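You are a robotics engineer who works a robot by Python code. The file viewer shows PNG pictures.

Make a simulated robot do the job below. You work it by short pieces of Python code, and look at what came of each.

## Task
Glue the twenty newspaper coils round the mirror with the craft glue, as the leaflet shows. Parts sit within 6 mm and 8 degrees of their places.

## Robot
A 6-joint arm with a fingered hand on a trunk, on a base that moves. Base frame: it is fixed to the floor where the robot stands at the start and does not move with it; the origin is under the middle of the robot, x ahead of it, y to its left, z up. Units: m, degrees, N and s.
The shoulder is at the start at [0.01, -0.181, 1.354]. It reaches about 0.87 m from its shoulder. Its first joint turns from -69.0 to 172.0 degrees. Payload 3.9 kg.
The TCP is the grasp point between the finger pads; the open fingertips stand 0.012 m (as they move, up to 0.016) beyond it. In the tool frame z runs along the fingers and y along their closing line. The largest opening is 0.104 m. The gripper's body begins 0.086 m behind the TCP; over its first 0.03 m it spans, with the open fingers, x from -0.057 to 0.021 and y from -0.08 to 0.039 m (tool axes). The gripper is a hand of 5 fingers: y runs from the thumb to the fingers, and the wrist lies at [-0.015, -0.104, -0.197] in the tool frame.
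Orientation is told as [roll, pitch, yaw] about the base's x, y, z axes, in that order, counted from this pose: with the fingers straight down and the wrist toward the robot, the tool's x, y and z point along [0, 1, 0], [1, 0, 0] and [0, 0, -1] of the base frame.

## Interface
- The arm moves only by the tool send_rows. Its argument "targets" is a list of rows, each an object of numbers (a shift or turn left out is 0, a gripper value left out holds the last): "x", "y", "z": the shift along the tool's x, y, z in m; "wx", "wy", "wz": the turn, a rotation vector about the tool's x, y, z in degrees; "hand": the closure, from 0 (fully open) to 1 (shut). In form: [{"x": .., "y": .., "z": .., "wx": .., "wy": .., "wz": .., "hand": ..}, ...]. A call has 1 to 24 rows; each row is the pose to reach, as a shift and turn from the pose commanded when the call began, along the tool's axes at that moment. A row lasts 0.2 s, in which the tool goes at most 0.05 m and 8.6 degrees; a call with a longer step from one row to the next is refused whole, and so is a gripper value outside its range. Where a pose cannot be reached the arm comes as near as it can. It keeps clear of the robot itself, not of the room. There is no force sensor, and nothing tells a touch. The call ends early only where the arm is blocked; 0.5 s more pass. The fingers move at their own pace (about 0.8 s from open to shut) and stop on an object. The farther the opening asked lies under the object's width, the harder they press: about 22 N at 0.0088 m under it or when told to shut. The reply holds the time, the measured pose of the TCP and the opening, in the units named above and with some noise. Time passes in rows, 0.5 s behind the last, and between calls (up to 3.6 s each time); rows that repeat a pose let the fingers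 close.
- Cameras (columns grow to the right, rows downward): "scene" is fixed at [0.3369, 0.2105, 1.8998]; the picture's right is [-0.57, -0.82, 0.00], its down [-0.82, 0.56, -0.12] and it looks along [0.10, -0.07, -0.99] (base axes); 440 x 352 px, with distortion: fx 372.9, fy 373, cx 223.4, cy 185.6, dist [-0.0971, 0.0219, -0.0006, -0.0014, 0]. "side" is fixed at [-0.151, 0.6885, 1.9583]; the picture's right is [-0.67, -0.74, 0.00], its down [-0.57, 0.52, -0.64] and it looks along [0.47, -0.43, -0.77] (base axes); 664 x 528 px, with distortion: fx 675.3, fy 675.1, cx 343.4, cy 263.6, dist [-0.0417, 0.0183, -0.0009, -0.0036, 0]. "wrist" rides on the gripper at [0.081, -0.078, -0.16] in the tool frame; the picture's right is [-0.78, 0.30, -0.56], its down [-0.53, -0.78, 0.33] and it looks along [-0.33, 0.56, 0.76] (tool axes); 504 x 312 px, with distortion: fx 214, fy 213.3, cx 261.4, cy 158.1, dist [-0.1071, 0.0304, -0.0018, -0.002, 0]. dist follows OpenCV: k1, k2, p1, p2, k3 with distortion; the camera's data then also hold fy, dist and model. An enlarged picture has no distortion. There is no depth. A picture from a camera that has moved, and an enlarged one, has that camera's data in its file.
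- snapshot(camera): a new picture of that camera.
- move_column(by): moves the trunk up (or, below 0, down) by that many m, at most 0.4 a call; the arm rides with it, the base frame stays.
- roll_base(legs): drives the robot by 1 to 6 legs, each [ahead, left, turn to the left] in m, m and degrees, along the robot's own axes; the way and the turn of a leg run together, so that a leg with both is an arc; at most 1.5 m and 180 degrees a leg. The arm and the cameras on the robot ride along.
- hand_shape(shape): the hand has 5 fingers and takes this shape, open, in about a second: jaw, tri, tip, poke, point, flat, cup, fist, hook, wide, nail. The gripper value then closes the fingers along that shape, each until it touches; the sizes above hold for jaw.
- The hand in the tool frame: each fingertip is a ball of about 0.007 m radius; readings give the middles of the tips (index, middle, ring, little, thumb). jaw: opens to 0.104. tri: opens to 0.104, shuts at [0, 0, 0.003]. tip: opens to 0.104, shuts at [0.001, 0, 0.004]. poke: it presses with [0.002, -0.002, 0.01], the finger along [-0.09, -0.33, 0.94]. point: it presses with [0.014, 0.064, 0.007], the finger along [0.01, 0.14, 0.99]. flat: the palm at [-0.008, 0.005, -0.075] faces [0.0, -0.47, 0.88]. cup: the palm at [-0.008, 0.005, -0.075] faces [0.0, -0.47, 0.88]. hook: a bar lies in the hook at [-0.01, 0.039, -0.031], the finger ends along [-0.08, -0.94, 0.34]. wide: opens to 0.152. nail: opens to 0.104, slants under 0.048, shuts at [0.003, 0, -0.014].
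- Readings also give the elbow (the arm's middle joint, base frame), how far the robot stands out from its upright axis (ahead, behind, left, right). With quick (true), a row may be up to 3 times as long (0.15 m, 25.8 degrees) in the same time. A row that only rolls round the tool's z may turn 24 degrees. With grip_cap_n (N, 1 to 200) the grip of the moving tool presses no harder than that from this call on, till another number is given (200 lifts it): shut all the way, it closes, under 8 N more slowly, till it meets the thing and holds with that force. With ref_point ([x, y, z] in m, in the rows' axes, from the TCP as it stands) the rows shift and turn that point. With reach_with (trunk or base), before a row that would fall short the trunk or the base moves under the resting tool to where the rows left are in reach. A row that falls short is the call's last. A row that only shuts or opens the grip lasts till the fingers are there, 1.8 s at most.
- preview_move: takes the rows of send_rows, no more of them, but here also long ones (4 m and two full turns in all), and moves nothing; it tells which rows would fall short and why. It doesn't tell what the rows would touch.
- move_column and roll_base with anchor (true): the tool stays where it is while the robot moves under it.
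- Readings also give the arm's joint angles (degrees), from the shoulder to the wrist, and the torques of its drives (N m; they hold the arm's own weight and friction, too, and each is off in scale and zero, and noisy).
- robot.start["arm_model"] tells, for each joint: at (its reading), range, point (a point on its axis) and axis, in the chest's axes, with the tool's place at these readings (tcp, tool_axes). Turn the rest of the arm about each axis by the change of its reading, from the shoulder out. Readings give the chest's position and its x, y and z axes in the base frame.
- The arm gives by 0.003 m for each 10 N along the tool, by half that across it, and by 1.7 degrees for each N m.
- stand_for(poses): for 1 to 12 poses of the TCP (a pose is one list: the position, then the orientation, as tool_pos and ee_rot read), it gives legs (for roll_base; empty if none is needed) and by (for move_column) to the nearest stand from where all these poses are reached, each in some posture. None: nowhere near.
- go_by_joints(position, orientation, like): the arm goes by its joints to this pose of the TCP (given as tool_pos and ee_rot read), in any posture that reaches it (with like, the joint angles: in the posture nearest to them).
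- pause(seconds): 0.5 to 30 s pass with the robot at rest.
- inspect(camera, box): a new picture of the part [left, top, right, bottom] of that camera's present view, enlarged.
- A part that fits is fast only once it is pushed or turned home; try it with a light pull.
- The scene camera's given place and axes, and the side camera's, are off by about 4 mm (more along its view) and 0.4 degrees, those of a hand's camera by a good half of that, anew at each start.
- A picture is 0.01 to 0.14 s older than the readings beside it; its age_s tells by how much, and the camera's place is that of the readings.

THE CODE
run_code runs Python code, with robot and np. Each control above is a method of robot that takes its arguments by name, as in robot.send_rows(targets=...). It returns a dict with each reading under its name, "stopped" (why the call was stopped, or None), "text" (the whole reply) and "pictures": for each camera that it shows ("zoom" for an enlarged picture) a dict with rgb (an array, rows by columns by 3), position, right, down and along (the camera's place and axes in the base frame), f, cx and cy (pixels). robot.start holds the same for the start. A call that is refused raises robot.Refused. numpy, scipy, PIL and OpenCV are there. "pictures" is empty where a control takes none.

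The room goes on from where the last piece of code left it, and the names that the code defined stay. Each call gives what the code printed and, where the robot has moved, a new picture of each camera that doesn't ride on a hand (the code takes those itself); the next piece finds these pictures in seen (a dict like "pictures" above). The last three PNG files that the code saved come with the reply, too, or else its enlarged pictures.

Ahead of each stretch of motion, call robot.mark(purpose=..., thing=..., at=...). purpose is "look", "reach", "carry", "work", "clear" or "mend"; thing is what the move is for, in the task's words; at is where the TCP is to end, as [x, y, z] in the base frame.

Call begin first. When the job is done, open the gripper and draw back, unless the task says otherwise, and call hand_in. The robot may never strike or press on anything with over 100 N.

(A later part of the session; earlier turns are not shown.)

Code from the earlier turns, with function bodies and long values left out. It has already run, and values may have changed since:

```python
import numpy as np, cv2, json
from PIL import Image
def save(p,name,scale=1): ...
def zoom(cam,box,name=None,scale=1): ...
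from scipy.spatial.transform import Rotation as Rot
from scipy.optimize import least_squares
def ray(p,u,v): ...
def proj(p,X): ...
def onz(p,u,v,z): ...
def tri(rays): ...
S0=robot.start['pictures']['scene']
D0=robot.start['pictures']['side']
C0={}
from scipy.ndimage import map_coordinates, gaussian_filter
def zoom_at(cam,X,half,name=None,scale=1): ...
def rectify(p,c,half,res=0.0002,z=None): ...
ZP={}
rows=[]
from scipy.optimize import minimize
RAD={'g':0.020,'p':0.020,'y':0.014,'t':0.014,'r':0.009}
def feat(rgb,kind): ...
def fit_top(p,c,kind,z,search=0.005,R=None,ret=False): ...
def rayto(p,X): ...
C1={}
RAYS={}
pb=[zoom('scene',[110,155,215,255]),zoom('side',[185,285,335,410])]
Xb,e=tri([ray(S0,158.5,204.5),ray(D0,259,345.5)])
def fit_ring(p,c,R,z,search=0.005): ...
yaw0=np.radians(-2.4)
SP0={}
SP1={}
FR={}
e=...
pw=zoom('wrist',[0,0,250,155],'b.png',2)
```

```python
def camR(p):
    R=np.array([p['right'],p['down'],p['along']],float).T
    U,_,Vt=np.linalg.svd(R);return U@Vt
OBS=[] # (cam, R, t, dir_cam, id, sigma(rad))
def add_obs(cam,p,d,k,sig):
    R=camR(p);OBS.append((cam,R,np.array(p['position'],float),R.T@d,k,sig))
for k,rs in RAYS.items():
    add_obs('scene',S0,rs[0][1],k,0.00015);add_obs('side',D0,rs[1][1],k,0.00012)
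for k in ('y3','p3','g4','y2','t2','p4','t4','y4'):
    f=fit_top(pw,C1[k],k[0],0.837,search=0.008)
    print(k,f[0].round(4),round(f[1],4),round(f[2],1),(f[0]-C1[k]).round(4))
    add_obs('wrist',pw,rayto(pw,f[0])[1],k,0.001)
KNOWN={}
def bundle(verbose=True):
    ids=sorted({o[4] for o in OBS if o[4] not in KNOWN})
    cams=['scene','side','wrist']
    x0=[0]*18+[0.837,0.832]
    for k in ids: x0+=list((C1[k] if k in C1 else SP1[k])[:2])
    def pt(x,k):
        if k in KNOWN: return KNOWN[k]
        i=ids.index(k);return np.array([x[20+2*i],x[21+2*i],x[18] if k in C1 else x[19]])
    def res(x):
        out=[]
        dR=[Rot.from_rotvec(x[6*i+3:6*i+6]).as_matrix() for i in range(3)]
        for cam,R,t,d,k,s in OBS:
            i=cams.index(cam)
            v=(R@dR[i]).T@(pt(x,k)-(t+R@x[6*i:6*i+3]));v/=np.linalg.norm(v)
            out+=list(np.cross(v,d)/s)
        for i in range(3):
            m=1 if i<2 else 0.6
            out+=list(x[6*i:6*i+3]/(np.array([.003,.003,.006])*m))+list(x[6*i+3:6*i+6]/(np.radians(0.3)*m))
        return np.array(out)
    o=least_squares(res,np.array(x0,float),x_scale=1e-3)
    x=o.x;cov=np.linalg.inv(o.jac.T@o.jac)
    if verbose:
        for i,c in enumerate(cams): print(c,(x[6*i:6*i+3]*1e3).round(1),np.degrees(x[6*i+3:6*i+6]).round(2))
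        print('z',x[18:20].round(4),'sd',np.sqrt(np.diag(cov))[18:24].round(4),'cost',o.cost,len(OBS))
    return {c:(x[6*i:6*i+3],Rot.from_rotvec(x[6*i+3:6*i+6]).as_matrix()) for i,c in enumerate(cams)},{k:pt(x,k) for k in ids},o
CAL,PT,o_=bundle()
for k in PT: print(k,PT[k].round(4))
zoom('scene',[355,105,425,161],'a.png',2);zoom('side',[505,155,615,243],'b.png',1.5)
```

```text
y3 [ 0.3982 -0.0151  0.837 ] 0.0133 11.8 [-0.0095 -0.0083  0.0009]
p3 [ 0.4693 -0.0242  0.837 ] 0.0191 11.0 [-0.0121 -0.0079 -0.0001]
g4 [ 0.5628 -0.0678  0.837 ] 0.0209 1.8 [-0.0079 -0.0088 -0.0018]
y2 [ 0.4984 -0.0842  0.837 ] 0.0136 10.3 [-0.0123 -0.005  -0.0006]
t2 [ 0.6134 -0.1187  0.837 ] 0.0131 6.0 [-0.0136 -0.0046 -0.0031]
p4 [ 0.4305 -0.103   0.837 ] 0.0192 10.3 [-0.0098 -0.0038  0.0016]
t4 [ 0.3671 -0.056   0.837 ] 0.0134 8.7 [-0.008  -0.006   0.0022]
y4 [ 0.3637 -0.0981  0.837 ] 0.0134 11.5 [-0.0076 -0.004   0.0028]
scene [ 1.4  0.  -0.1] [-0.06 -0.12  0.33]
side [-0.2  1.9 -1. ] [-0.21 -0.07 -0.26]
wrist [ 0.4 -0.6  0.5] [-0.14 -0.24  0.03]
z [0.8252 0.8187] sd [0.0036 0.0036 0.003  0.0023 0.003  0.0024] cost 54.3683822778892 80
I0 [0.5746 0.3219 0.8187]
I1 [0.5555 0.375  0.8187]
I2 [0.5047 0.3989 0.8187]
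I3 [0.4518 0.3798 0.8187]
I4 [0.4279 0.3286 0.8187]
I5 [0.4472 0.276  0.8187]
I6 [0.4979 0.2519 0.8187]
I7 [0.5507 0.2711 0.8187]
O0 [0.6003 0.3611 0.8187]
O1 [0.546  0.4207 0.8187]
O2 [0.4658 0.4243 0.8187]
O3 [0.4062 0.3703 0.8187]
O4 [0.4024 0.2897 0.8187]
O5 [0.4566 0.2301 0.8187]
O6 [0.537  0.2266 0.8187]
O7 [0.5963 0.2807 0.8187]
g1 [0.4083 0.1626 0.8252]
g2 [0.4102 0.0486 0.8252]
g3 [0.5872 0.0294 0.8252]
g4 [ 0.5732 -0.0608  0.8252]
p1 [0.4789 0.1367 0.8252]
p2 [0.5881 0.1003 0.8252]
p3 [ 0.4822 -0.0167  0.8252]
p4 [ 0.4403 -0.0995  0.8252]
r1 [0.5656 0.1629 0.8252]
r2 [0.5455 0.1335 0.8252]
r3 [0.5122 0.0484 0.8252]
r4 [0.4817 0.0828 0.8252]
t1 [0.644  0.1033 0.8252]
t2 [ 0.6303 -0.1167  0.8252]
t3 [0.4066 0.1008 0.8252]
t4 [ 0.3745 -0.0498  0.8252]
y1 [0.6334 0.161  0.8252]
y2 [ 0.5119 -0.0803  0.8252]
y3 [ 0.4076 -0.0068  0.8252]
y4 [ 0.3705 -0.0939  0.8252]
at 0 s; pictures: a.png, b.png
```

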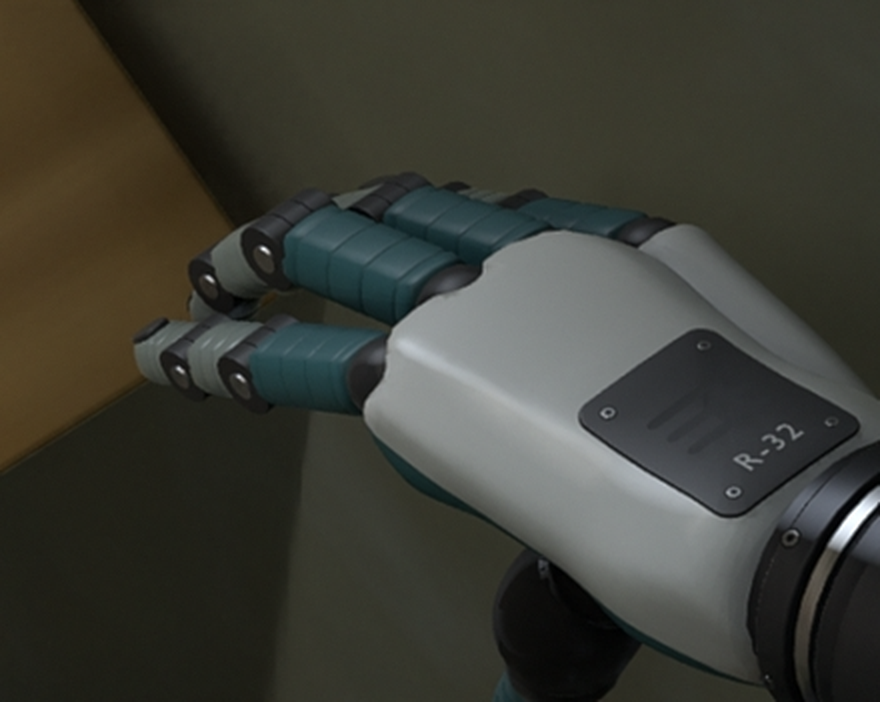

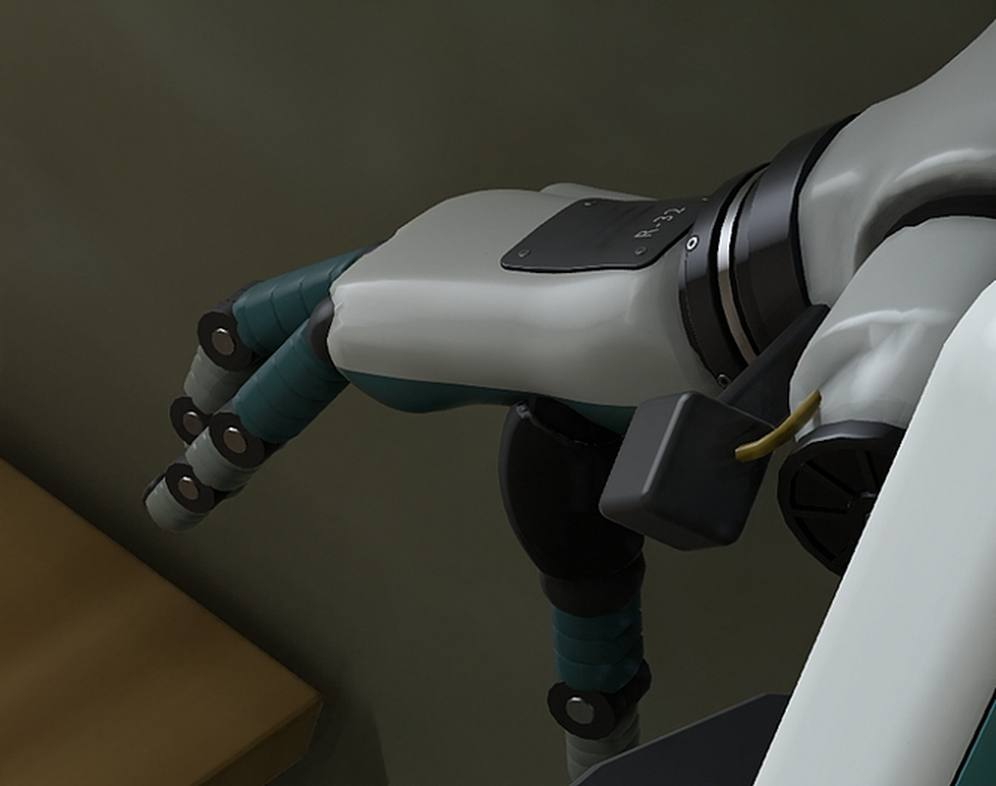

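```python
def cal(p,cam):
    dt,dR=CAL[cam];R=camR(p);R2=R@dR
    q=dict(p);q['position']=np.array(p['position'])+R@dt;q['right'],q['down'],q['along']=R2.T
    return q
OBS=[o for o in OBS if o[0]!='wrist']
for k in ('y3','p3','g4','y2','t2','p4','t4','y4'):
    f=fit_top(pw,PT[k],k[0],0.825,search=0.004)
    print(k,f[0].round(4),round(f[1],4),round(f[2],1),(f[0]-PT[k]).round(4))
    add_obs('wrist',pw,rayto(pw,f[0])[1],k,0.001)
CAL,PT,o_=bundle()
pbs=zoom('scene',[205,70,275,126]);pbd=zoom('side',[315,175,385,240])
cs,cd=cal(pbs,'scene'),cal(pbd,'side')
tip,e=tri([ray(cs,391.5/2,205/2),ray(cd,460/1.4,97/1.4)]);print('tip',tip,e)
Sc,Dc=cal(S0,'scene'),cal(D0,'side')
for n,a,b in [('mat far right corner',(cs,665/2,93/2),(cd,742/1.4,243/1.4)),('shelf corner top',(Sc,197,102),(Dc,304,209)),('leaflet TR',(Sc,158,26),(Dc,251,113)),('leaflet TL',(Sc,7,115),(Dc,66,201)),('leaflet BR',(Sc,197,108),(Dc,299,237)),('leaflet BL',(Sc,80,180),(Dc,137,333)),('table corner',(Sc,375,138),(Dc,540,230)),('shelf FR',(Sc,324,34),(Dc,444,131))]:
    X,e=tri([ray(*a),ray(*b)]);print(n,X.round(4),np.round(e[0],4))
def draw(p,pts,name,scale=2,lines=()):
    im=cv2.resize(np.asarray(p['rgb']).astype(np.uint8),None,fx=scale,fy=scale,interpolation=cv2.INTER_CUBIC)
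    for P in pts:
        for u,v in proj(p,P): cv2.circle(im,(int(round((u+.5)*scale-.5)),int(round((v+.5)*scale-.5))),1,(0,255,0),-1)
    if name: Image.fromarray(im).save(name)
    return im
def circ(c,r,n=48):
    t=np.linspace(0,2*np.pi,n,endpoint=False);return np.c_[c[0]+r*np.cos(t),c[1]+r*np.sin(t),np.full(n,c[2])]
zm=0.811
pts=[circ([tip[0],tip[1],zm],0.017),circ([tip[0],tip[1],zm+0.075],0.017),circ([tip[0],tip[1],zm+0.1],0.0105),[tip],circ([*PT['g4'][:2],zm],0.02),circ(PT['g4'],0.02),circ([*PT['t2'][:2],zm],0.014)]
draw(cd,pts,'a.png');draw(cs,pts,'b.png')
```

```text
y3 [ 0.4076 -0.0075  0.825 ] 0.0139 11.6 [-0.0001 -0.0006 -0.0002]
p3 [ 0.4819 -0.0169  0.825 ] 0.02 10.7 [-0.0003 -0.0002 -0.0002]
g4 [ 0.5725 -0.0597  0.825 ] 0.02 8.3 [-0.0007  0.0011 -0.0002]
y2 [ 0.5126 -0.0797  0.825 ] 0.0142 9.7 [ 0.0007  0.0006 -0.0002]
t2 [ 0.6312 -0.1155  0.825 ] 0.0142 5.4 [ 0.0009  0.0012 -0.0002]
p4 [ 0.4414 -0.0993  0.825 ] 0.0201 10.1 [ 0.0011  0.0002 -0.0002]
t4 [ 0.375  -0.0502  0.825 ] 0.0141 8.6 [ 0.0005 -0.0004 -0.0002]
y4 [ 0.3714 -0.0943  0.825 ] 0.014 11.4 [ 0.0009 -0.0003 -0.0002]
scene [ 0.2 -0.7  0.2] [-0.06 -0.12  0.15]
side [ 0.5  1.9 -0.6] [-0.21 -0.17 -0.4 ]
wrist [ 0.3 -0.4 -0.3] [-0.06 -0.05  0.18]
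z [0.8246 0.818 ] sd [0.0036 0.0036 0.003  0.0023 0.003  0.0024] cost 12.848093286351249 80
tip [ 0.63404578 -0.03464526  0.93685434] [np.float64(3.5408671645877635e-06), np.float64(3.540867164803356e-06)]
mat far right corner [ 0.6579 -0.1388  0.811 ] 0.0
shelf corner top [0.6657 0.072  0.9066] 0.002
leaflet TR [0.8314 0.0657 1.0633] 0.0019
leaflet TL [0.8489 0.4825 1.0682] 0.0011
leaflet BR [0.6898 0.0693 0.793 ] 0.0011
leaflet BL [0.7079 0.4876 0.7911] 0.0007
table corner [ 0.3014 -0.2957  0.869 ] 0.0022
shelf FR [ 0.6252 -0.3306  0.9274] 0.0011
at 0 s; pictures: a.png, b.png
```

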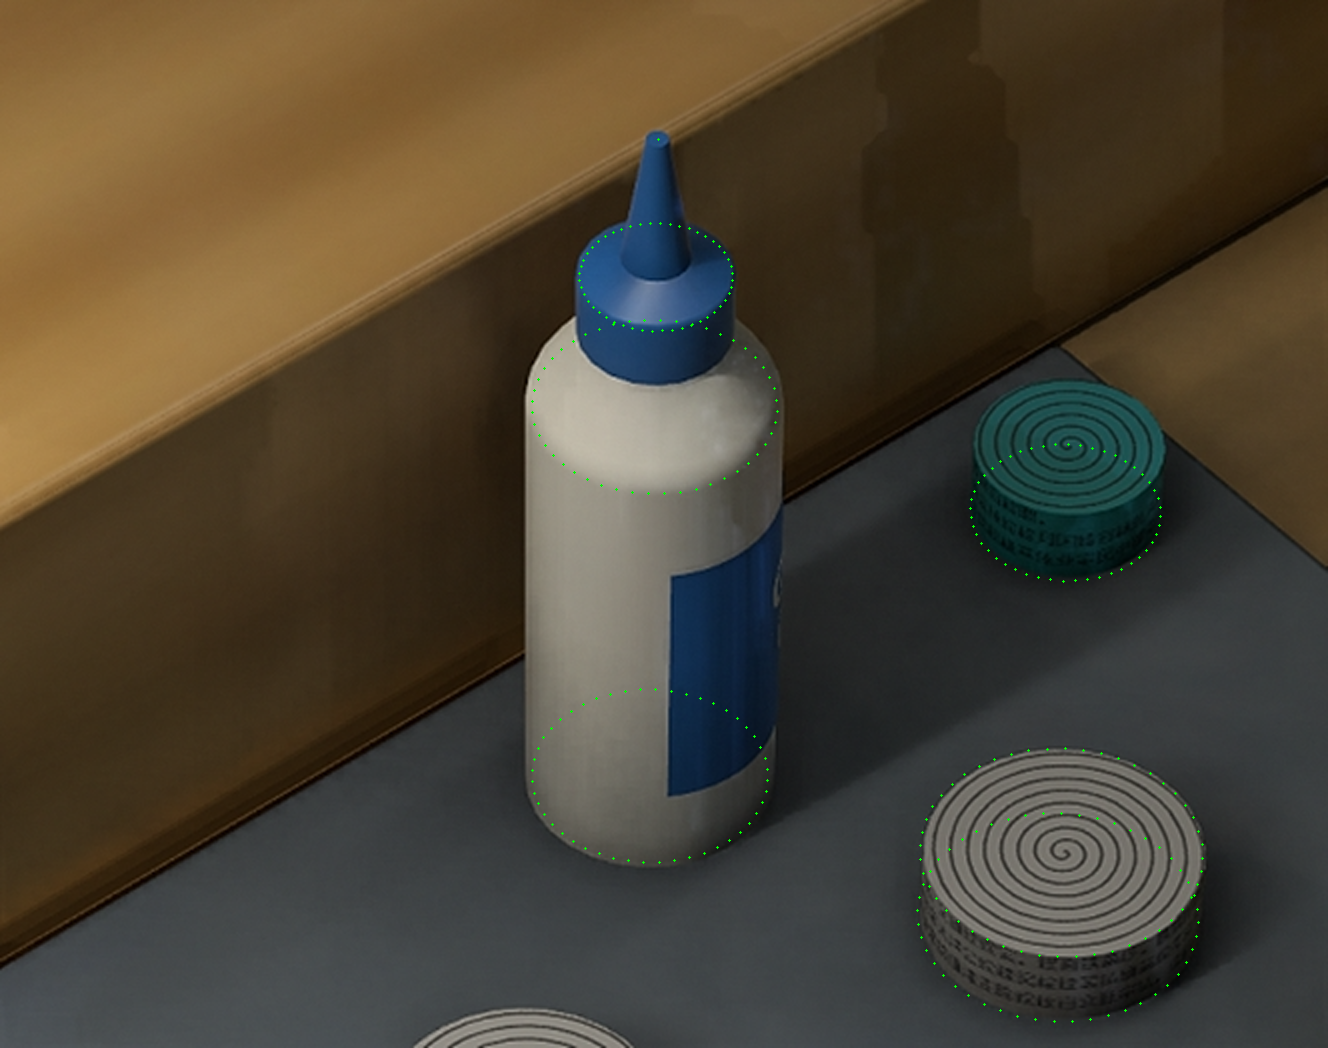

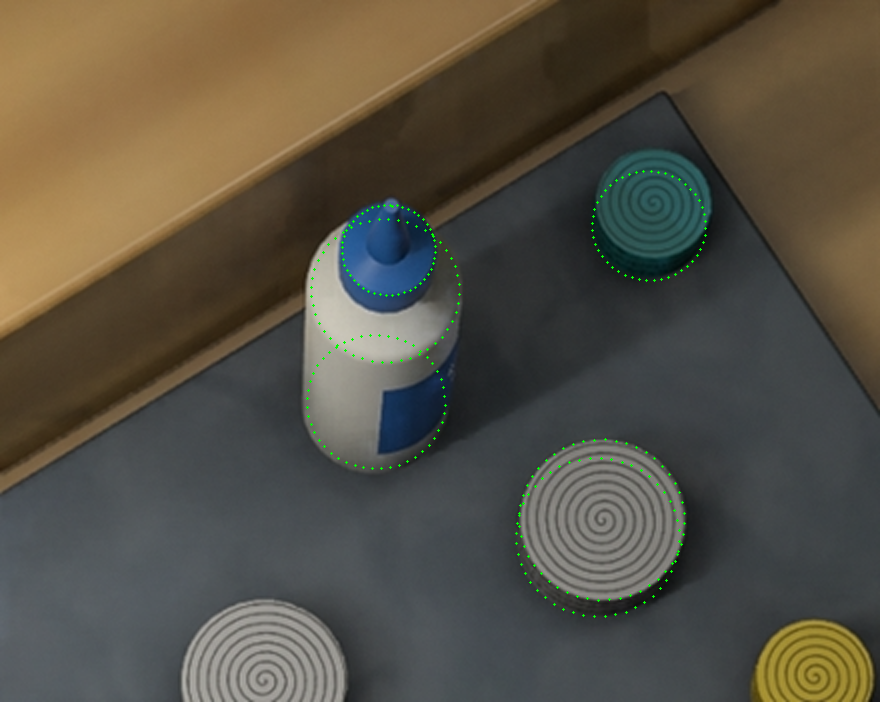

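```python
ps=cal(zoom('scene',[175,0,385,168],'a.png',2.5),'scene');pd=cal(zoom('side',[275,80,555,302],'b.png',1.7),'side')
AM=robot.start['arm_model']
JI=[0,1,3,4,5,6]
Q0=np.array(AM['at']);AX=np.array(AM['axis'],float);PN=np.array(AM['point'],float);RG=np.array(AM['range'])
for i in JI: AX[i]/=np.linalg.norm(AX[i])
T0R=np.array(AM['tool_axes']).T;U,_,Vt=np.linalg.svd(T0R);T0R=U@Vt;T0p=np.array(AM['tcp'])
def rodr(a,t):
    K=np.array([[0,-a[2],a[1]],[a[2],0,-a[0]],[-a[1],a[0],0]]);return np.eye(3)+np.sin(t)*K+(1-np.cos(t))*K@K
def fk(q,full=False):
    R=np.eye(3);t=np.zeros(3);pts=[];axs=[]
    for i in JI:
        pts.append(R@PN[i]+t);axs.append(R@AX[i])
        Ri=rodr(AX[i],np.radians(q[i]-Q0[i]));ti=PN[i]-Ri@PN[i]
        t=R@ti+t;R=R@Ri
    if full: return R@T0p+t,R@T0R,np.array(pts),np.array(axs)
    return R@T0p+t,R@T0R
RB=np.array([[0,1,0],[1,0,0],[0,0,-1.]]).T
def rpy2R(e): return Rot.from_euler('xyz',e,degrees=True).as_matrix()@RB
def R2rpy(R): return Rot.from_matrix(R@RB.T).as_euler('xyz',degrees=True)
def ik(p,R,q0,chest,iters=60,yaw=0):
    Rc=rodr(np.array([0,0,1.]),np.radians(yaw))
    p=Rc.T@(np.array(p)-chest);R=Rc.T@R;q=np.array(q0,float)
    for it in range(iters):
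        pp,RR,pts,axs=fk(q,True)
        e=np.r_[p-pp,0.3*Rot.from_matrix(R@RR.T).as_rotvec()]
        if np.linalg.norm(e)<1e-5: break
        J=np.vstack([np.cross(axs,pp-pts).T,0.3*axs.T])
        dq=J.T@np.linalg.solve(J@J.T+1e-5*np.eye(6),e)
        m=np.abs(dq).max()
        if m>0.4: dq*=0.4/m
        q[JI]=np.clip(q[JI]+np.degrees(dq),RG[JI,0],RG[JI,1])
    return q,np.linalg.norm(e)
print(fk(Q0,True))
print(fk(np.zeros(7),True))
```

```text
(array([ 0.3044, -0.2583, -0.4123]), array([[-1.02279178e-04,  9.99999275e-01, -1.19980047e-03],
       [ 9.99992775e-01,  9.77192327e-05, -3.80002981e-03],
       [-3.79990981e-03, -1.20018046e-03, -9.99992060e-01]]), array([[ 0.0414, -0.1082,  0.0013],
       [ 0.0414, -0.1779,  0.0015],
       [-0.1041, -0.2764, -0.2805],
       [-0.004 , -0.2599, -0.2813],
       [ 0.2002, -0.2726, -0.2149],
       [ 0.2333, -0.2727, -0.2589]]), array([[ 0.        , -0.99999688,  0.00249999],
       [-0.84164523,  0.00140008,  0.54002902],
       [ 0.15969139, -0.95464851,  0.25128645],
       [ 0.93307308,  0.22909339,  0.277292  ],
       [ 0.19370925, -0.96964631,  0.14920713],
       [ 0.60090892, -0.00300004, -0.79931187]]))
(array([ 0.00528232, -0.22676883, -0.85260141]), array([[-9.14740958e-05,  7.97889830e-01, -6.02803294e-01],
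       [ 9.99996771e-01, -1.45779109e-03, -2.08132653e-03],
       [-2.53943054e-03, -6.02801538e-01, -7.97887121e-01]]), array([[ 0.0414    , -0.1082    ,  0.0013    ],
       [ 0.04138612, -0.17790001,  0.00149594],
       [ 0.07097315, -0.17866789, -0.3294429 ],
       [ 0.04099996, -0.17894374, -0.42636778],
       [ 0.04082253, -0.24123925, -0.63224912],
       [ 0.04079063, -0.24132141, -0.6873092 ]]), array([[ 0.00000000e+00, -9.99996875e-01,  2.49999219e-03],
       [-9.99999341e-01,  5.28707246e-05,  1.14721495e-03],
       [-1.18846098e-05, -9.99996836e-01,  2.51562494e-03],
       [-1.12171080e-03, -2.49540176e-03, -9.99996257e-01],
       [ 3.00724411e-05, -9.99996834e-01,  2.51609994e-03],
       [-1.17230051e-03, -2.56370629e-03, -9.99996027e-01]]))
at 0 s; pictures: a.png, b.png
```

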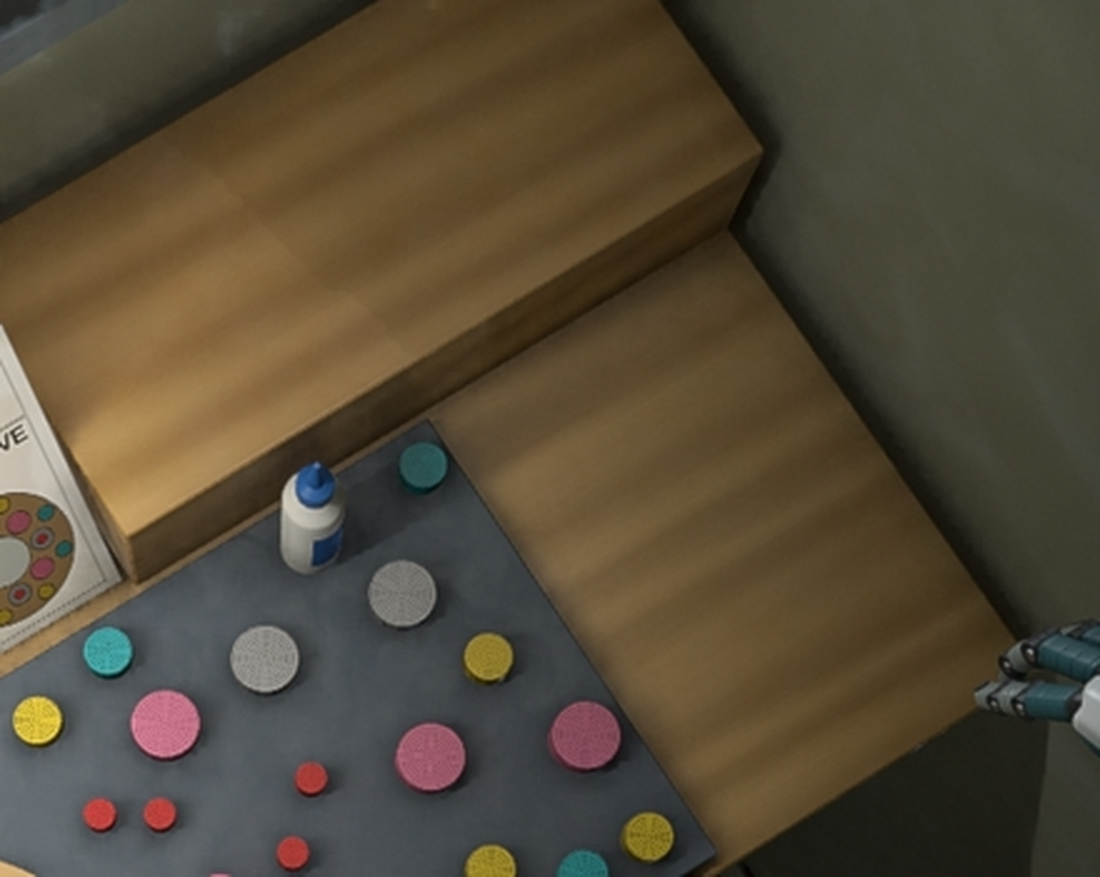

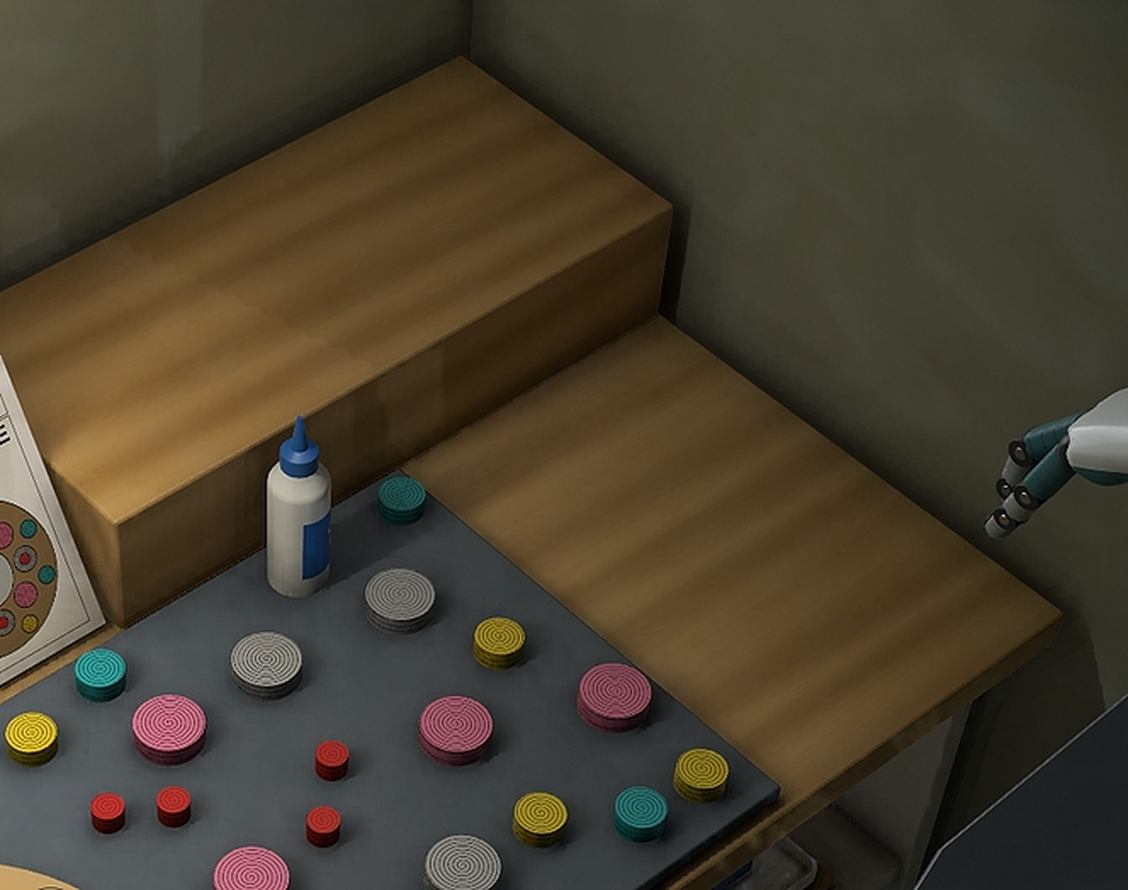

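```python
for n,a,b in [('shelf FL top',(128,535),(118,523)),('shelf FL bot',(136,583),(121,627)),('shelf FR top',(762,150),(671,207)),('shelf FR bot',(729,229),(659,315)),('mat NR',(715,855),(778,790)),('leaflet BR',(122,580),(105,622))]:
    X,e=tri([ray(ps,a[0]/2.5,a[1]/2.5),ray(pd,b[0]/1.7,b[1]/1.7)]);print(n,X.round(4),np.round(e[0],4))
print(onz(pd,1062/1.7,614/1.7,0.804))
BOT=np.array([tip[0],tip[1],0.812])
CH0=np.array(robot.start['chest position'])
import itertools
def Rz(a): return rodr(np.array([0,0,1.]),np.radians(a))
def Ry(a): return rodr(np.array([0,1.,0]),np.radians(a))
def Rx(a): return rodr(np.array([1.,0,0]),np.radians(a))
def ik_all(p,R,chest,n=25,seed=0):
    rng=np.random.default_rng(seed);out=[]
    for i in range(n):
        q0=np.array([rng.uniform(-40,60),rng.uniform(0,60),0,rng.uniform(40,130),rng.uniform(-150,150),rng.uniform(-100,100),rng.uniform(-160,160)])
        q,e=ik(p,R,q0,chest,40)
        if e<1e-4 and not any(np.abs(q-o).max()<1 for o in out): out.append(q)
    return out
def Rside(yaw,pitch,up=1):
    # tool z ahead, x up (or down), pitched down, then yawed
    B=np.array([[0,0,up],[0,-up,0],[1,0,0.]]).T
    return Rz(yaw)@Ry(pitch)@B
np.set_printoptions(suppress=True,linewidth=160)
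for by,dz in [(0.3,0),(0.3,-0.1)]:
    ch=CH0+[0,by,dz];print('stand',by,dz)
    for k in ('y4','t2','y1','g1','O1','O3','O5','O0'):
        print(k,[q.round(0).tolist() for q in ik_all(PT[k],rpy2R([0,0,0]),ch,8)])
    for up in (1,-1):
        for yaw in (-20,0,20):
            print('bottle',up,yaw,[q.round(0).tolist() for q in ik_all(BOT+[0,0,0.055],Rside(yaw,25,up),ch,12)])
```

```text
shelf FL top [0.6751 0.0636 0.8899] 0.0005
shelf FL bot [0.6767 0.0643 0.8031] 0.0001
shelf FR top [ 0.6581 -0.3664  0.8877] 0.0002
shelf FR bot [ 0.6556 -0.3677  0.8005] 0.0006
mat NR [ 0.3412 -0.1234  0.8103] 0.0002
leaflet BR [0.6818 0.0712 0.8081] 0.0004
[ 0.3212713  -0.34909602  0.804     ]
stand 0.3 0
y4 [[-15.0, 32.0, 0.0, 100.0, 27.0, -46.0, 7.0]]
t2 []
y1 [[39.0, -9.0, 0.0, 35.0, -14.0, -38.0, 11.0]]
g1 [[-6.0, -17.0, 0.0, 99.0, -15.0, -56.0, -3.0]]
O1 []
O3 []
O5 []
O0 [[42.0, -17.0, 0.0, 30.0, 153.0, 39.0, -157.0]]
bottle 1 -20 [[37.0, 0.0, 0.0, 36.0, 103.0, 56.0, -8.0]]
bottle 1 0 [[22.0, 8.0, 0.0, 60.0, 120.0, 36.0, -29.0]]
bottle 1 20 [[19.0, 18.0, 0.0, 58.0, 149.0, 13.0, -55.0]]
bottle -1 -20 [[26.0, 17.0, 0.0, 33.0, -64.0, 34.0, -8.0], [22.0, 19.0, 0.0, 61.0, 79.0, -31.0, -142.0]]
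bottle -1 0 []
bottle -1 20 []
stand 0.3 -0.1
y4 [[-22.0, 50.0, 0.0, 116.0, 30.0, -52.0, 26.0]]
t2 [[47.0, 29.0, 0.0, 28.0, -139.0, 48.0, 144.0], [45.0, 19.0, 0.0, 45.0, 24.0, -55.0, -17.0]]
y1 [[36.0, -10.0, 0.0, 61.0, -12.0, -60.0, 6.0]]
g1 []
O1 []
O3 []
O5 []
O0 [[34.0, -20.0, 0.0, 62.0, 157.0, 60.0, -169.0]]
bottle 1 -20 [[27.0, 2.0, 0.0, 72.0, 119.0, 65.0, -36.0], [29.0, -3.0, 0.0, 47.0, -77.0, -59.0, 169.0]]
bottle 1 0 [[18.0, 12.0, 0.0, 82.0, 141.0, 48.0, -51.0], [19.0, 3.0, 0.0, 62.0, -66.0, -39.0, 153.0]]
bottle 1 20 [[15.0, 9.0, 0.0, 69.0, -38.0, -21.0, 125.0]]
bottle -1 -20 [[19.0, 24.0, 0.0, 59.0, -89.0, 33.0, 30.0], [17.0, 21.0, 0.0, 83.0, 56.0, -38.0, -112.0]]
bottle -1 0 [[30.0, 27.0, 0.0, 40.0, -79.0, 58.0, 9.0], [26.0, 29.0, 0.0, 68.0, 86.0, -56.0, -141.0]]
bottle -1 20 []
at 0 s; pictures: none, as the robot has not moved
```

```python
import time
def margin(q): return min((q[JI]-RG[JI,0]).min(),(RG[JI,1]-q[JI]).min())
QN=np.array([20,5,0,80,0,-55,0.])
CHL=np.array([-0.0335,-0.004,1.355])
def stand(bx,by,hd,dz): return np.array([bx,by,dz])+Rz(hd)@CHL
def yaws_ok(p,ch,hd,m=4):
    out=[]
    for sgn in (1,-1):
        q=QN.copy()
        for y in range(0,91,15):
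            q2,e=ik(p,rpy2R([0,0,sgn*y]),q,ch,25,hd)
            if e<1e-4:
                q=q2
                if margin(q)>m: out.append(sgn*y)
    return sorted(set(out))
t=time.time()
for bx,by,hd,dz in [(0,0.35,0,-0.08),(0,0.42,0,-0.08),(0,0.42,0,-0.16),(0,0.5,0,-0.12),(0,0.38,15,-0.12),(0,0.48,-15,-0.12)]:
    ch=stand(bx,by,hd,dz);print(bx,by,hd,dz)
    s=''
    for k in ('y4','t2','t1','y1','g1','O0','O1','O2','O3','O4','O5','O7'):
        y=yaws_ok(PT[k]+[0,0,0.005],ch,hd);s+=' %s:%s'%(k,(y[0],y[-1]) if y else None)
    print(s)
print(time.time()-t)
draw(Sc,[circ([0,0,0],0.284),circ([0,0.45,0],0.284),circ([0,0.45,0.3],0.284)],'a.png',2.5)
draw(Dc,[circ([0,0,0],0.284),circ([0,0.45,0],0.284),circ([0,0.45,0.3],0.284)],'b.png',1.6);
```

```text
0 0.35 0 -0.08
 y4:(-90, 90) t2:(-45, -15) t1:(-60, 45) y1:(-60, 45) g1:(-15, 90) O0:(45, 75) O1:None O2:None O3:None O4:(60, 90) O5:(15, 90) O7:(15, 75)
0 0.42 0 -0.08
 y4:(-90, 90) t2:None t1:(-60, 30) y1:(-75, 45) g1:(-90, 90) O0:(15, 75) O1:(60, 90) O2:(90, 90) O3:(60, 90) O4:(15, 90) O5:(-45, 90) O7:(-75, 75)
0 0.42 0 -0.16
 y4:(-90, 90) t2:(-45, -30) t1:(-75, 45) y1:(-90, 60) g1:(-90, 90) O0:(30, 90) O1:(75, 90) O2:None O3:None O4:(30, 60) O5:(-15, 75) O7:(-90, 90)
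0 0.5 0 -0.12
 y4:(-90, 60) t2:None t1:(-60, 15) y1:(-75, 30) g1:(-90, 90) O0:(-90, 75) O1:(30, 90) O2:(45, 90) O3:(30, 75) O4:(-30, 90) O5:(-90, 90) O7:(-90, 75)
0 0.38 15 -0.12
 y4:None t2:(-75, 15) t1:(-90, 60) y1:(-90, 75) g1:(-75, 90) O0:(-90, 90) O1:(30, 90) O2:(60, 90) O3:(45, 90) O4:(15, 90) O5:(-75, 90) O7:(-90, 90)
0 0.48 -15 -0.12
 y4:(-90, 45) t2:None t1:None y1:(-45, 15) g1:(-75, 75) O0:(45, 60) O1:None O2:None O3:None O4:(30, 60) O5:(0, 75) O7:(0, 45)
5.24786376953125
at 0 s; pictures: a.png, b.png
```

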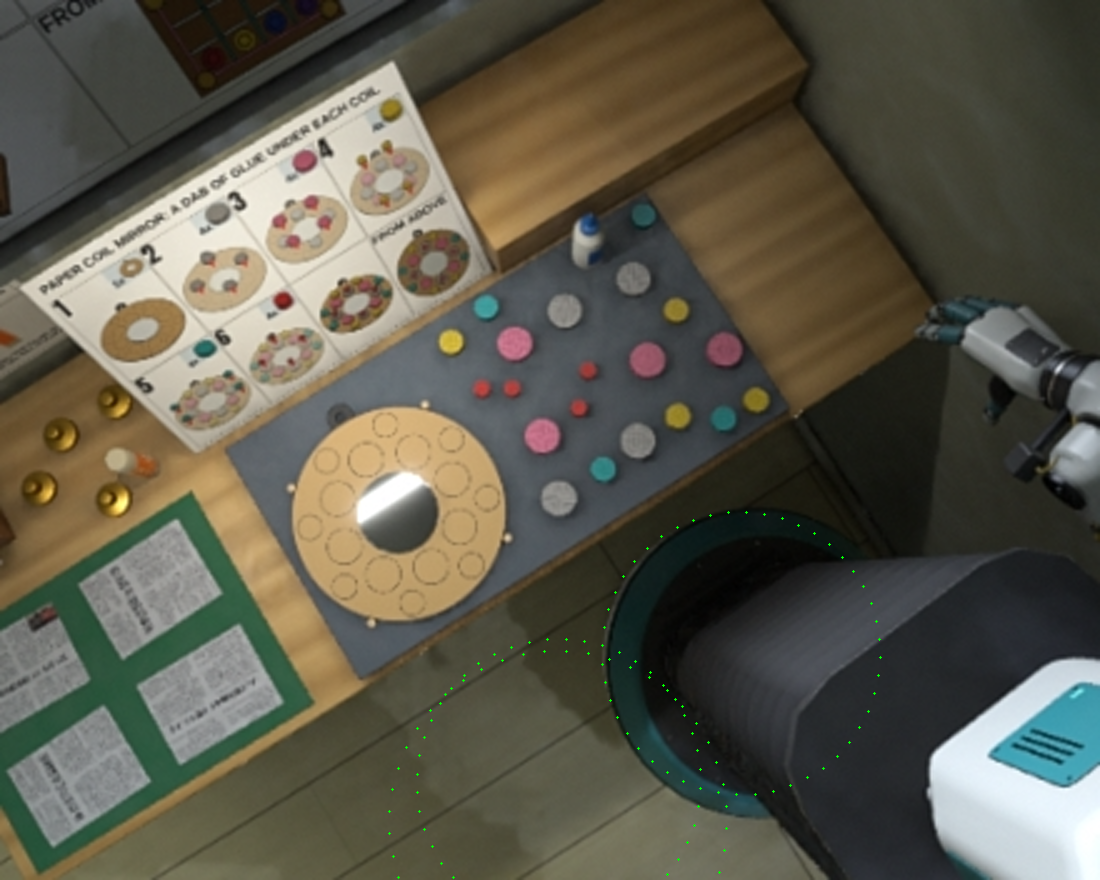

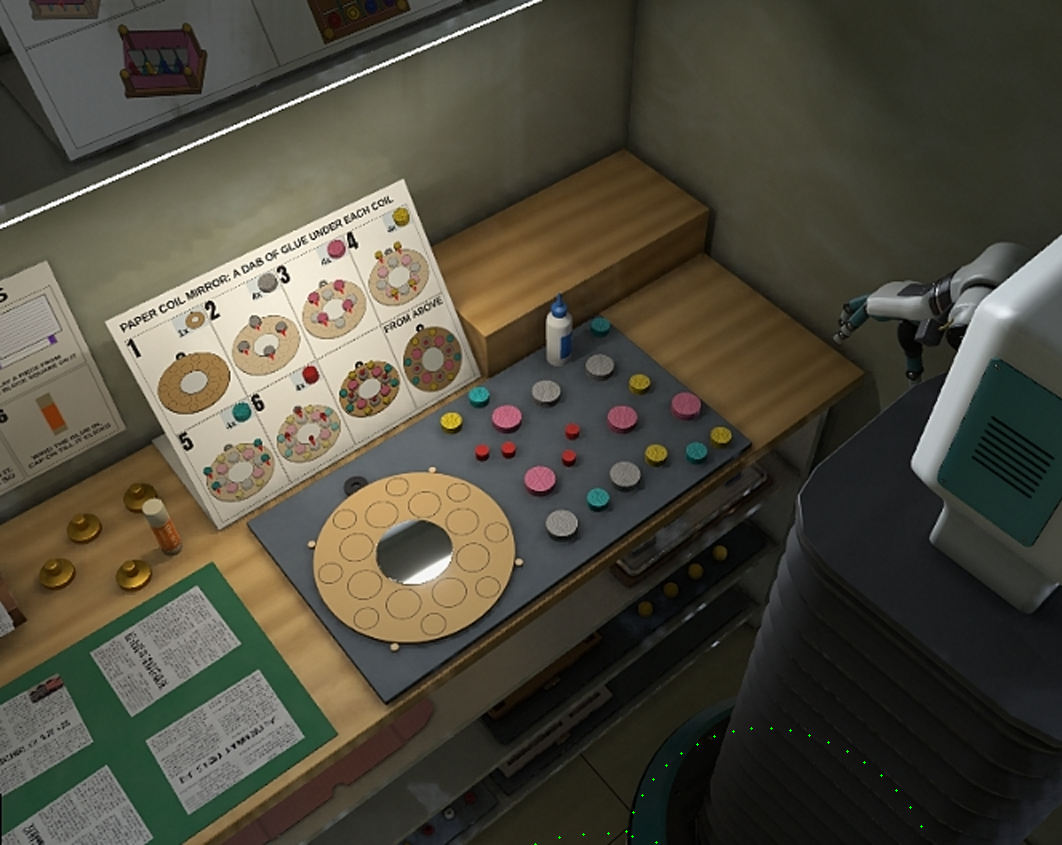

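```python
def ikpath(p,R,p0,R0,q0,ch,hd,n=4):
    q=q0.copy();rv=Rot.from_matrix(R@R0.T).as_rotvec()
    for s in np.linspace(0,1,n+1)[1:]:
        q,e=ik(p0+(p-p0)*s,Rot.from_rotvec(rv*s).as_matrix()@R0,q,ch,20 if s<1 else 40,hd)
    return q,e
def home(ch,hd):
    p,R=fk(QN);return Rz(hd)@p+ch,Rz(hd)@R
def yaws_ok(p,ch,hd,m=4):
    out=[];p0,R0=home(ch,hd)
    for y in range(-60,91,15):
        q,e=ikpath(p,rpy2R([0,0,y]),p0,R0,QN,ch,hd,2)
        if e<1e-4 and margin(q)>m and q[3]>20: out.append(y)
    return out
t=time.time()
for bx,by,hd,dz in [(0.02,0.42,20,-0.06),(0.02,0.42,20,-0.14),(0.02,0.36,25,-0.08),(0.02,0.30,35,-0.08),(0.02,0.38,35,-0.08),(0.02,0.45,12,-0.1),(0.02,0.48,20,-0.1)]:
    ch=stand(bx,by,hd,dz);print(bx,by,hd,dz)
    s=''
    for k in ('y4','p4','t2','t1','y1','g1','O0','O1','O2','O3','O4','O5','O7'):
        y=yaws_ok(PT[k]+[0,0,0.005],ch,hd);s+=' %s:%s'%(k,(y[0],y[-1]) if y else None)
    print(s)
print(time.time()-t)
```

```text
0.02 0.42 20 -0.06
 y4:(90, 90) p4:(45, 90) t2:(-60, 0) t1:(-60, 60) y1:(-60, 75) g1:(-60, 90) O0:(-60, 90) O1:(-60, 90) O2:(30, 90) O3:(15, 90) O4:(-60, 90) O5:(-60, 90) O7:(-60, 90)
0.02 0.42 20 -0.14
 y4:None p4:None t2:(-60, 15) t1:(-60, 75) y1:(-60, 90) g1:(-60, -30) O0:(-60, 90) O1:(0, 90) O2:(30, 90) O3:(30, 90) O4:(-30, 90) O5:(-60, 90) O7:(-60, 90)
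0.02 0.36 25 -0.08
 y4:None p4:None t2:(-60, 30) t1:(-60, 90) y1:(-60, 90) g1:(-60, 90) O0:(-60, 90) O1:(-15, 90) O2:(45, 90) O3:(45, 90) O4:(0, 90) O5:(-60, 90) O7:(-60, 90)
0.02 0.3 35 -0.08
 y4:None p4:None t2:(-60, 60) t1:(-60, 90) y1:(-60, 90) g1:(-60, 30) O0:(-60, 90) O1:(-60, 90) O2:(30, 90) O3:(45, 90) O4:(0, 90) O5:(-60, 90) O7:(-60, 90)
0.02 0.38 35 -0.08
 y4:None p4:None t2:(-60, 15) t1:(-60, 90) y1:(-60, 90) g1:(-60, -15) O0:(-60, 90) O1:(-60, 90) O2:(-60, 90) O3:(0, 90) O4:(-60, 90) O5:(-60, 90) O7:(-60, 90)
0.02 0.45 12 -0.1
 y4:(75, 90) p4:(30, 75) t2:(-60, -15) t1:(-60, 60) y1:(-60, 75) g1:(-60, 90) O0:(-60, 90) O1:(15, 90) O2:(30, 90) O3:(30, 90) O4:(-30, 90) O5:(-60, 90) O7:(-60, 90)
0.02 0.48 20 -0.1
 y4:None p4:(45, 60) t2:(-60, -15) t1:(-60, 60) y1:(-60, 75) g1:(-60, -30) O0:(-60, 90) O1:(-60, 90) O2:(0, 90) O3:(-15, 90) O4:(-60, 90) O5:(-60, 90) O7:(-60, 90)
8.11196231842041
at 0 s; pictures: none, as the robot has not moved
```

```python
# vectorised IK
def rodrv(a,t):
    K=np.array([[0,-a[2],a[1]],[a[2],0,-a[0]],[-a[1],a[0],0]]);return np.eye(3)+np.sin(t)[:,None,None]*K+(1-np.cos(t))[:,None,None]*(K@K)
def fkv(q):
    N=len(q);R=np.tile(np.eye(3),(N,1,1));t=np.zeros((N,3));pts=[];axs=[]
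    for i in JI:
        pts.append(R@PN[i]+t);axs.append(R@AX[i])
        Ri=rodrv(AX[i],np.radians(q[:,i]-Q0[i]));ti=PN[i]-Ri@PN[i]
        t=np.einsum('nij,nj->ni',R,ti)+t;R=R@Ri
    return R@T0p+t,R@T0R,np.stack(pts,1),np.stack(axs,1)
def ikv(p,R,q0,iters=30):
    q=np.array(q0,float).copy()
    if q.ndim==1: q=np.tile(q,(len(p),1))
    for it in range(iters):
        pp,RR,pts,axs=fkv(q)
        e=np.c_[p-pp,0.3*Rot.from_matrix(R@RR.transpose(0,2,1)).as_rotvec()]
        J=np.concatenate([np.cross(axs,pp[:,None]-pts),0.3*axs],2).transpose(0,2,1)
        dq=np.einsum('nji,nj->ni',J,np.linalg.solve(J@J.transpose(0,2,1)+3e-5*np.eye(6),e[...,None])[...,0])
        m=np.abs(dq).max(1,keepdims=True);dq*=np.minimum(1,0.3/np.maximum(m,1e-9))
        q[:,JI]=np.clip(q[:,JI]+np.degrees(dq),RG[JI,0],RG[JI,1])
    mg=np.minimum(q[:,JI]-RG[JI,0],RG[JI,1]-q[:,JI]).min(1)
    return q,np.linalg.norm(e,axis=1),mg
xs=np.arange(0.75,0.14,-0.04);ys=np.arange(0.2,-0.75,-0.04)
YW=np.array([-45,-30,-15,0,15,30,45])
for dz in (0,-0.07,-0.14):
    G=np.array([(x,y,0.83-1.355-dz) for x in xs for y in ys])
    cnt=np.zeros(len(G),int)
    for yw in YW:
        q,e,mg=ikv(G,np.tile(rpy2R([0,0,yw]),(len(G),1,1)),QN,30)
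        cnt+=(e<2e-4)&(mg>3)&(q[:,3]>18)
    print('dz',dz,'y from',ys[0],'to',ys[-1])
    for x,row in zip(xs,cnt.reshape(len(xs),-1)): print('%.2f'%x,' '.join('.' if c==0 else str(c) for c in row))
```

```text
dz 0 y from 0.2 to -0.7200000000000002
0.75 . . . . . . . . . . . . . . . . . . . . . . . .
0.71 . . . . . . . . . . . . . . . . . . . . . . . .
0.67 . . . . . . 2 4 4 5 5 4 4 3 . . . . . . . . . .
0.63 . . . . 1 2 4 7 7 7 7 7 6 6 5 4 3 . . . . . . .
0.59 . . . . . 2 3 5 7 7 7 7 7 7 7 6 5 4 3 . . . . .
0.55 . . . . . 1 2 4 6 7 7 7 7 7 7 7 6 5 4 3 . . . .
0.51 . . . . . . 2 3 5 7 7 7 7 7 7 7 7 6 5 4 3 . . .
0.47 . . . . . . 1 2 4 6 7 7 7 7 7 7 7 7 6 5 4 3 . .
0.43 . . . . . . . 2 3 5 7 7 7 7 7 7 7 7 7 6 5 4 2 .
0.39 . . . . . . . 1 3 5 7 7 7 7 7 7 7 7 7 7 6 4 3 1
0.35 . . . . . . . 1 3 4 6 7 7 7 7 7 7 7 7 7 6 5 4 2
0.31 . . . . . . . 1 2 4 6 7 7 7 7 7 7 7 7 7 7 6 4 3
0.27 . . . . . . . . 2 4 5 7 7 7 7 7 7 7 7 7 7 6 4 3
0.23 . . . . . . . . 2 3 5 7 7 7 7 7 4 4 4 4 4 3 4 3
0.19 . . . . . . . . 2 3 5 7 7 7 4 2 2 1 1 2 2 2 2 3
0.15 . . . . . . . . 2 3 5 7 4 2 1 1 . . 1 2 2 3 2 2
dz -0.07 y from 0.2 to -0.7200000000000002
0.75 . . . . . . . . . . . . . . . . . . . . . . . .
0.71 . . . . . . 2 3 4 5 4 4 3 2 . . . . . . . . . .
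0.67 . . . . 1 2 4 7 7 7 7 7 6 6 5 4 3 . . . . . . .
0.63 . . . . . 2 3 5 7 7 7 7 7 7 7 6 5 4 3 . . . . .
0.59 . . . . . 1 2 4 6 7 7 7 7 7 7 7 6 5 4 3 . . . .
0.55 . . . . . . 1 3 4 7 7 7 7 7 7 7 7 7 6 5 3 1 . .
0.51 . . . . . . 1 2 4 6 7 7 7 7 7 7 7 7 7 6 4 3 1 .
0.47 . . . . . . . 2 3 5 7 7 7 7 7 7 7 7 7 7 5 4 3 .
0.43 . . . . . . . 1 3 4 6 7 7 7 7 7 7 7 7 7 6 5 4 2
0.39 . . . . . . . 1 2 4 6 7 7 7 7 7 7 7 7 7 7 6 4 3
0.35 . . . . . . . . 2 3 5 7 7 7 7 7 7 6 5 6 7 6 5 4
0.31 . . . . . . . . 2 3 5 7 7 7 6 3 2 1 1 2 2 3 3 3
0.27 . . . . . . . . 1 3 4 6 7 5 3 2 . . . . 1 3 2 3
0.23 . . . . . . . . . . 1 6 5 3 2 1 . . . . . 1 2 2
0.19 . . . . . . . . . . . 3 3 2 1 . . . . . . 1 3 1
0.15 . . . . . . . . . . . 1 1 1 . . . . . . . . 2 1
dz -0.14 y from 0.2 to -0.7200000000000002
0.75 . . . . . . . . 1 2 2 2 . . . . . . . . . . . .
0.71 . . . . . 3 4 6 7 7 7 6 6 5 5 4 . . . . . . . .
0.67 . . . . 1 2 3 5 7 7 7 7 7 7 6 6 5 4 . . . . . .
0.63 . . . . . 1 2 4 6 7 7 7 7 7 7 7 6 5 4 3 . . . .
0.59 . . . . . . 1 3 4 7 7 7 7 7 7 7 7 6 5 4 3 . . .
0.55 . . . . . . 1 2 4 6 7 7 7 7 7 7 7 7 7 6 4 3 1 .
0.51 . . . . . . . 2 3 5 7 7 7 7 7 7 7 7 7 7 5 4 3 .
0.47 . . . . . . . 1 2 4 6 7 7 7 7 7 7 7 7 7 6 5 4 2
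0.43 . . . . . . . . 2 3 5 7 7 7 7 7 7 7 6 7 7 6 5 3
0.39 . . . . . . . . 2 3 5 7 7 7 5 4 3 2 1 2 3 4 4 4
0.35 . . . . . . . . 1 3 4 6 7 4 2 1 . . . 1 1 2 3 3
0.31 . . . . . . . . . . . 1 2 3 1 . . . . . . 1 2 2
0.27 . . . . . . . . . . . . . . . . . . . . . . 2 1
0.23 . . . . . . . . . . . . . . . . . . . . . . 1 1
0.19 . . . . . . . . . . . . . . . . . . . . . . . 1
0.15 . . . . . . . . . . . . . . . . . . . . . . . 1
at 0 s; pictures: none, as the robot has not moved
```

```python
def toch(p,R,ch,hd):
    Rc=Rz(hd);return (np.asarray(p)-ch)@Rc,Rc.T@np.asarray(R)
need={'y4':range(-75,76,15),'p4':range(-75,76,15),'g4':range(-75,46,15),'t2':[-80,-70,-60],'t1':[-60,-45,-30],'y1':range(-60,46,15),'g1':range(-60,61,15),'t4':range(-75,76,15),
 'O0':[20,100,-60],'O1':[65,-15],'O2':[20,30,110],'O3':[55,65,75],'O4':[20,100,-60],'O5':[-25,-15,65],'O7':[55,65,-25],'I1':[20,40,60],'I3':[-25,-15,60,80,110],'I2':range(0,91,15)}
Ps=[];Rs=[];Ks=[]
for k,yy in need.items():
    for y in yy: Ps.append(PT[k]+[0,0,0.005]);Rs.append(rpy2R([0,0,y]));Ks.append(k)
Ps=np.array(Ps);Rs=np.array(Rs);Ks=np.array(Ks)
res=[];t=time.time()
for bx in (0.04,):
  for by in (0.34,0.38,0.42,0.46,0.5):
    for hd in (0,8,16,24,32):
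      for dz in (0,-0.04,-0.08,-0.12):
        ch=stand(bx,by,hd,dz);p,R=toch(Ps,Rs,ch,hd)
        q,e,mg=ikv(p,R,QN,25)
        sc=np.where(e<3e-4,np.minimum(mg,(q[:,3]-15)/1.5),-e*500)
        d={k:sc[Ks==k].max() for k in need}
        w=sorted(d,key=d.get)[:4]
        res.append((min(d.values()),bx,by,hd,dz,[(k,round(float(d[k]),1)) for k in w]))
for r in sorted(res,reverse=True)[:14]: print(r)
print(time.time()-t)
```

```text
(np.float64(18.813526645533194), 0.04, 0.38, 24, 0, [('t4', 18.8), ('y4', 19.5), ('O2', 20.2), ('t2', 22.1)])
(np.float64(17.280566967265322), 0.04, 0.34, 24, 0, [('y4', 17.3), ('O3', 17.5), ('O2', 18.5), ('O1', 19.1)])
(np.float64(14.0303843767106), 0.04, 0.38, 16, 0, [('t2', 14.0), ('O2', 15.5), ('O1', 16.4), ('O0', 16.4)])
(np.float64(11.766865619627069), 0.04, 0.38, 16, -0.04, [('O2', 11.8), ('O1', 15.7), ('O3', 16.1), ('y4', 18.1)])
(np.float64(11.621459905325466), 0.04, 0.42, 24, 0, [('t4', 11.6), ('t2', 14.5), ('y4', 18.4), ('O2', 20.0)])
(np.float64(10.348096513220497), 0.04, 0.42, 16, -0.04, [('O2', 10.3), ('t2', 16.9), ('t4', 20.7), ('O1', 21.3)])
(np.float64(9.671050364482301), 0.04, 0.34, 16, 0, [('O3', 9.7), ('O2', 10.9), ('O1', 11.7), ('O0', 11.9)])
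(np.float64(7.756055542352865), 0.04, 0.34, 16, -0.04, [('O3', 7.8), ('O2', 9.7), ('O1', 10.6), ('I3', 11.7)])
(np.float64(7.221648249442275), 0.04, 0.46, 32, 0, [('y4', 7.2), ('t2', 9.5), ('t4', 15.0), ('p4', 16.4)])
(np.float64(6.878982956634811), 0.04, 0.38, 8, -0.04, [('O2', 6.9), ('O3', 7.3), ('O1', 7.9), ('O4', 9.5)])
(np.float64(4.097512678427236), 0.04, 0.38, 8, -0.08, [('O4', 4.1), ('O2', 5.2), ('O3', 5.2), ('O1', 6.6)])
(np.float64(3.585743868889684), 0.04, 0.42, 8, -0.04, [('t2', 3.6), ('O2', 9.0), ('O1', 12.9), ('O4', 15.3)])
(np.float64(3.2191720016767746), 0.04, 0.42, 32, 0, [('t4', 3.2), ('y4', 15.3), ('p4', 15.8), ('t2', 21.3)])
(np.float64(2.665644214294602), 0.04, 0.42, 8, -0.08, [('O2', 2.7), ('O1', 12.0), ('O4', 14.0), ('O3', 14.6)])
2.514677047729492
at 0 s; pictures: none, as the robot has not moved
```

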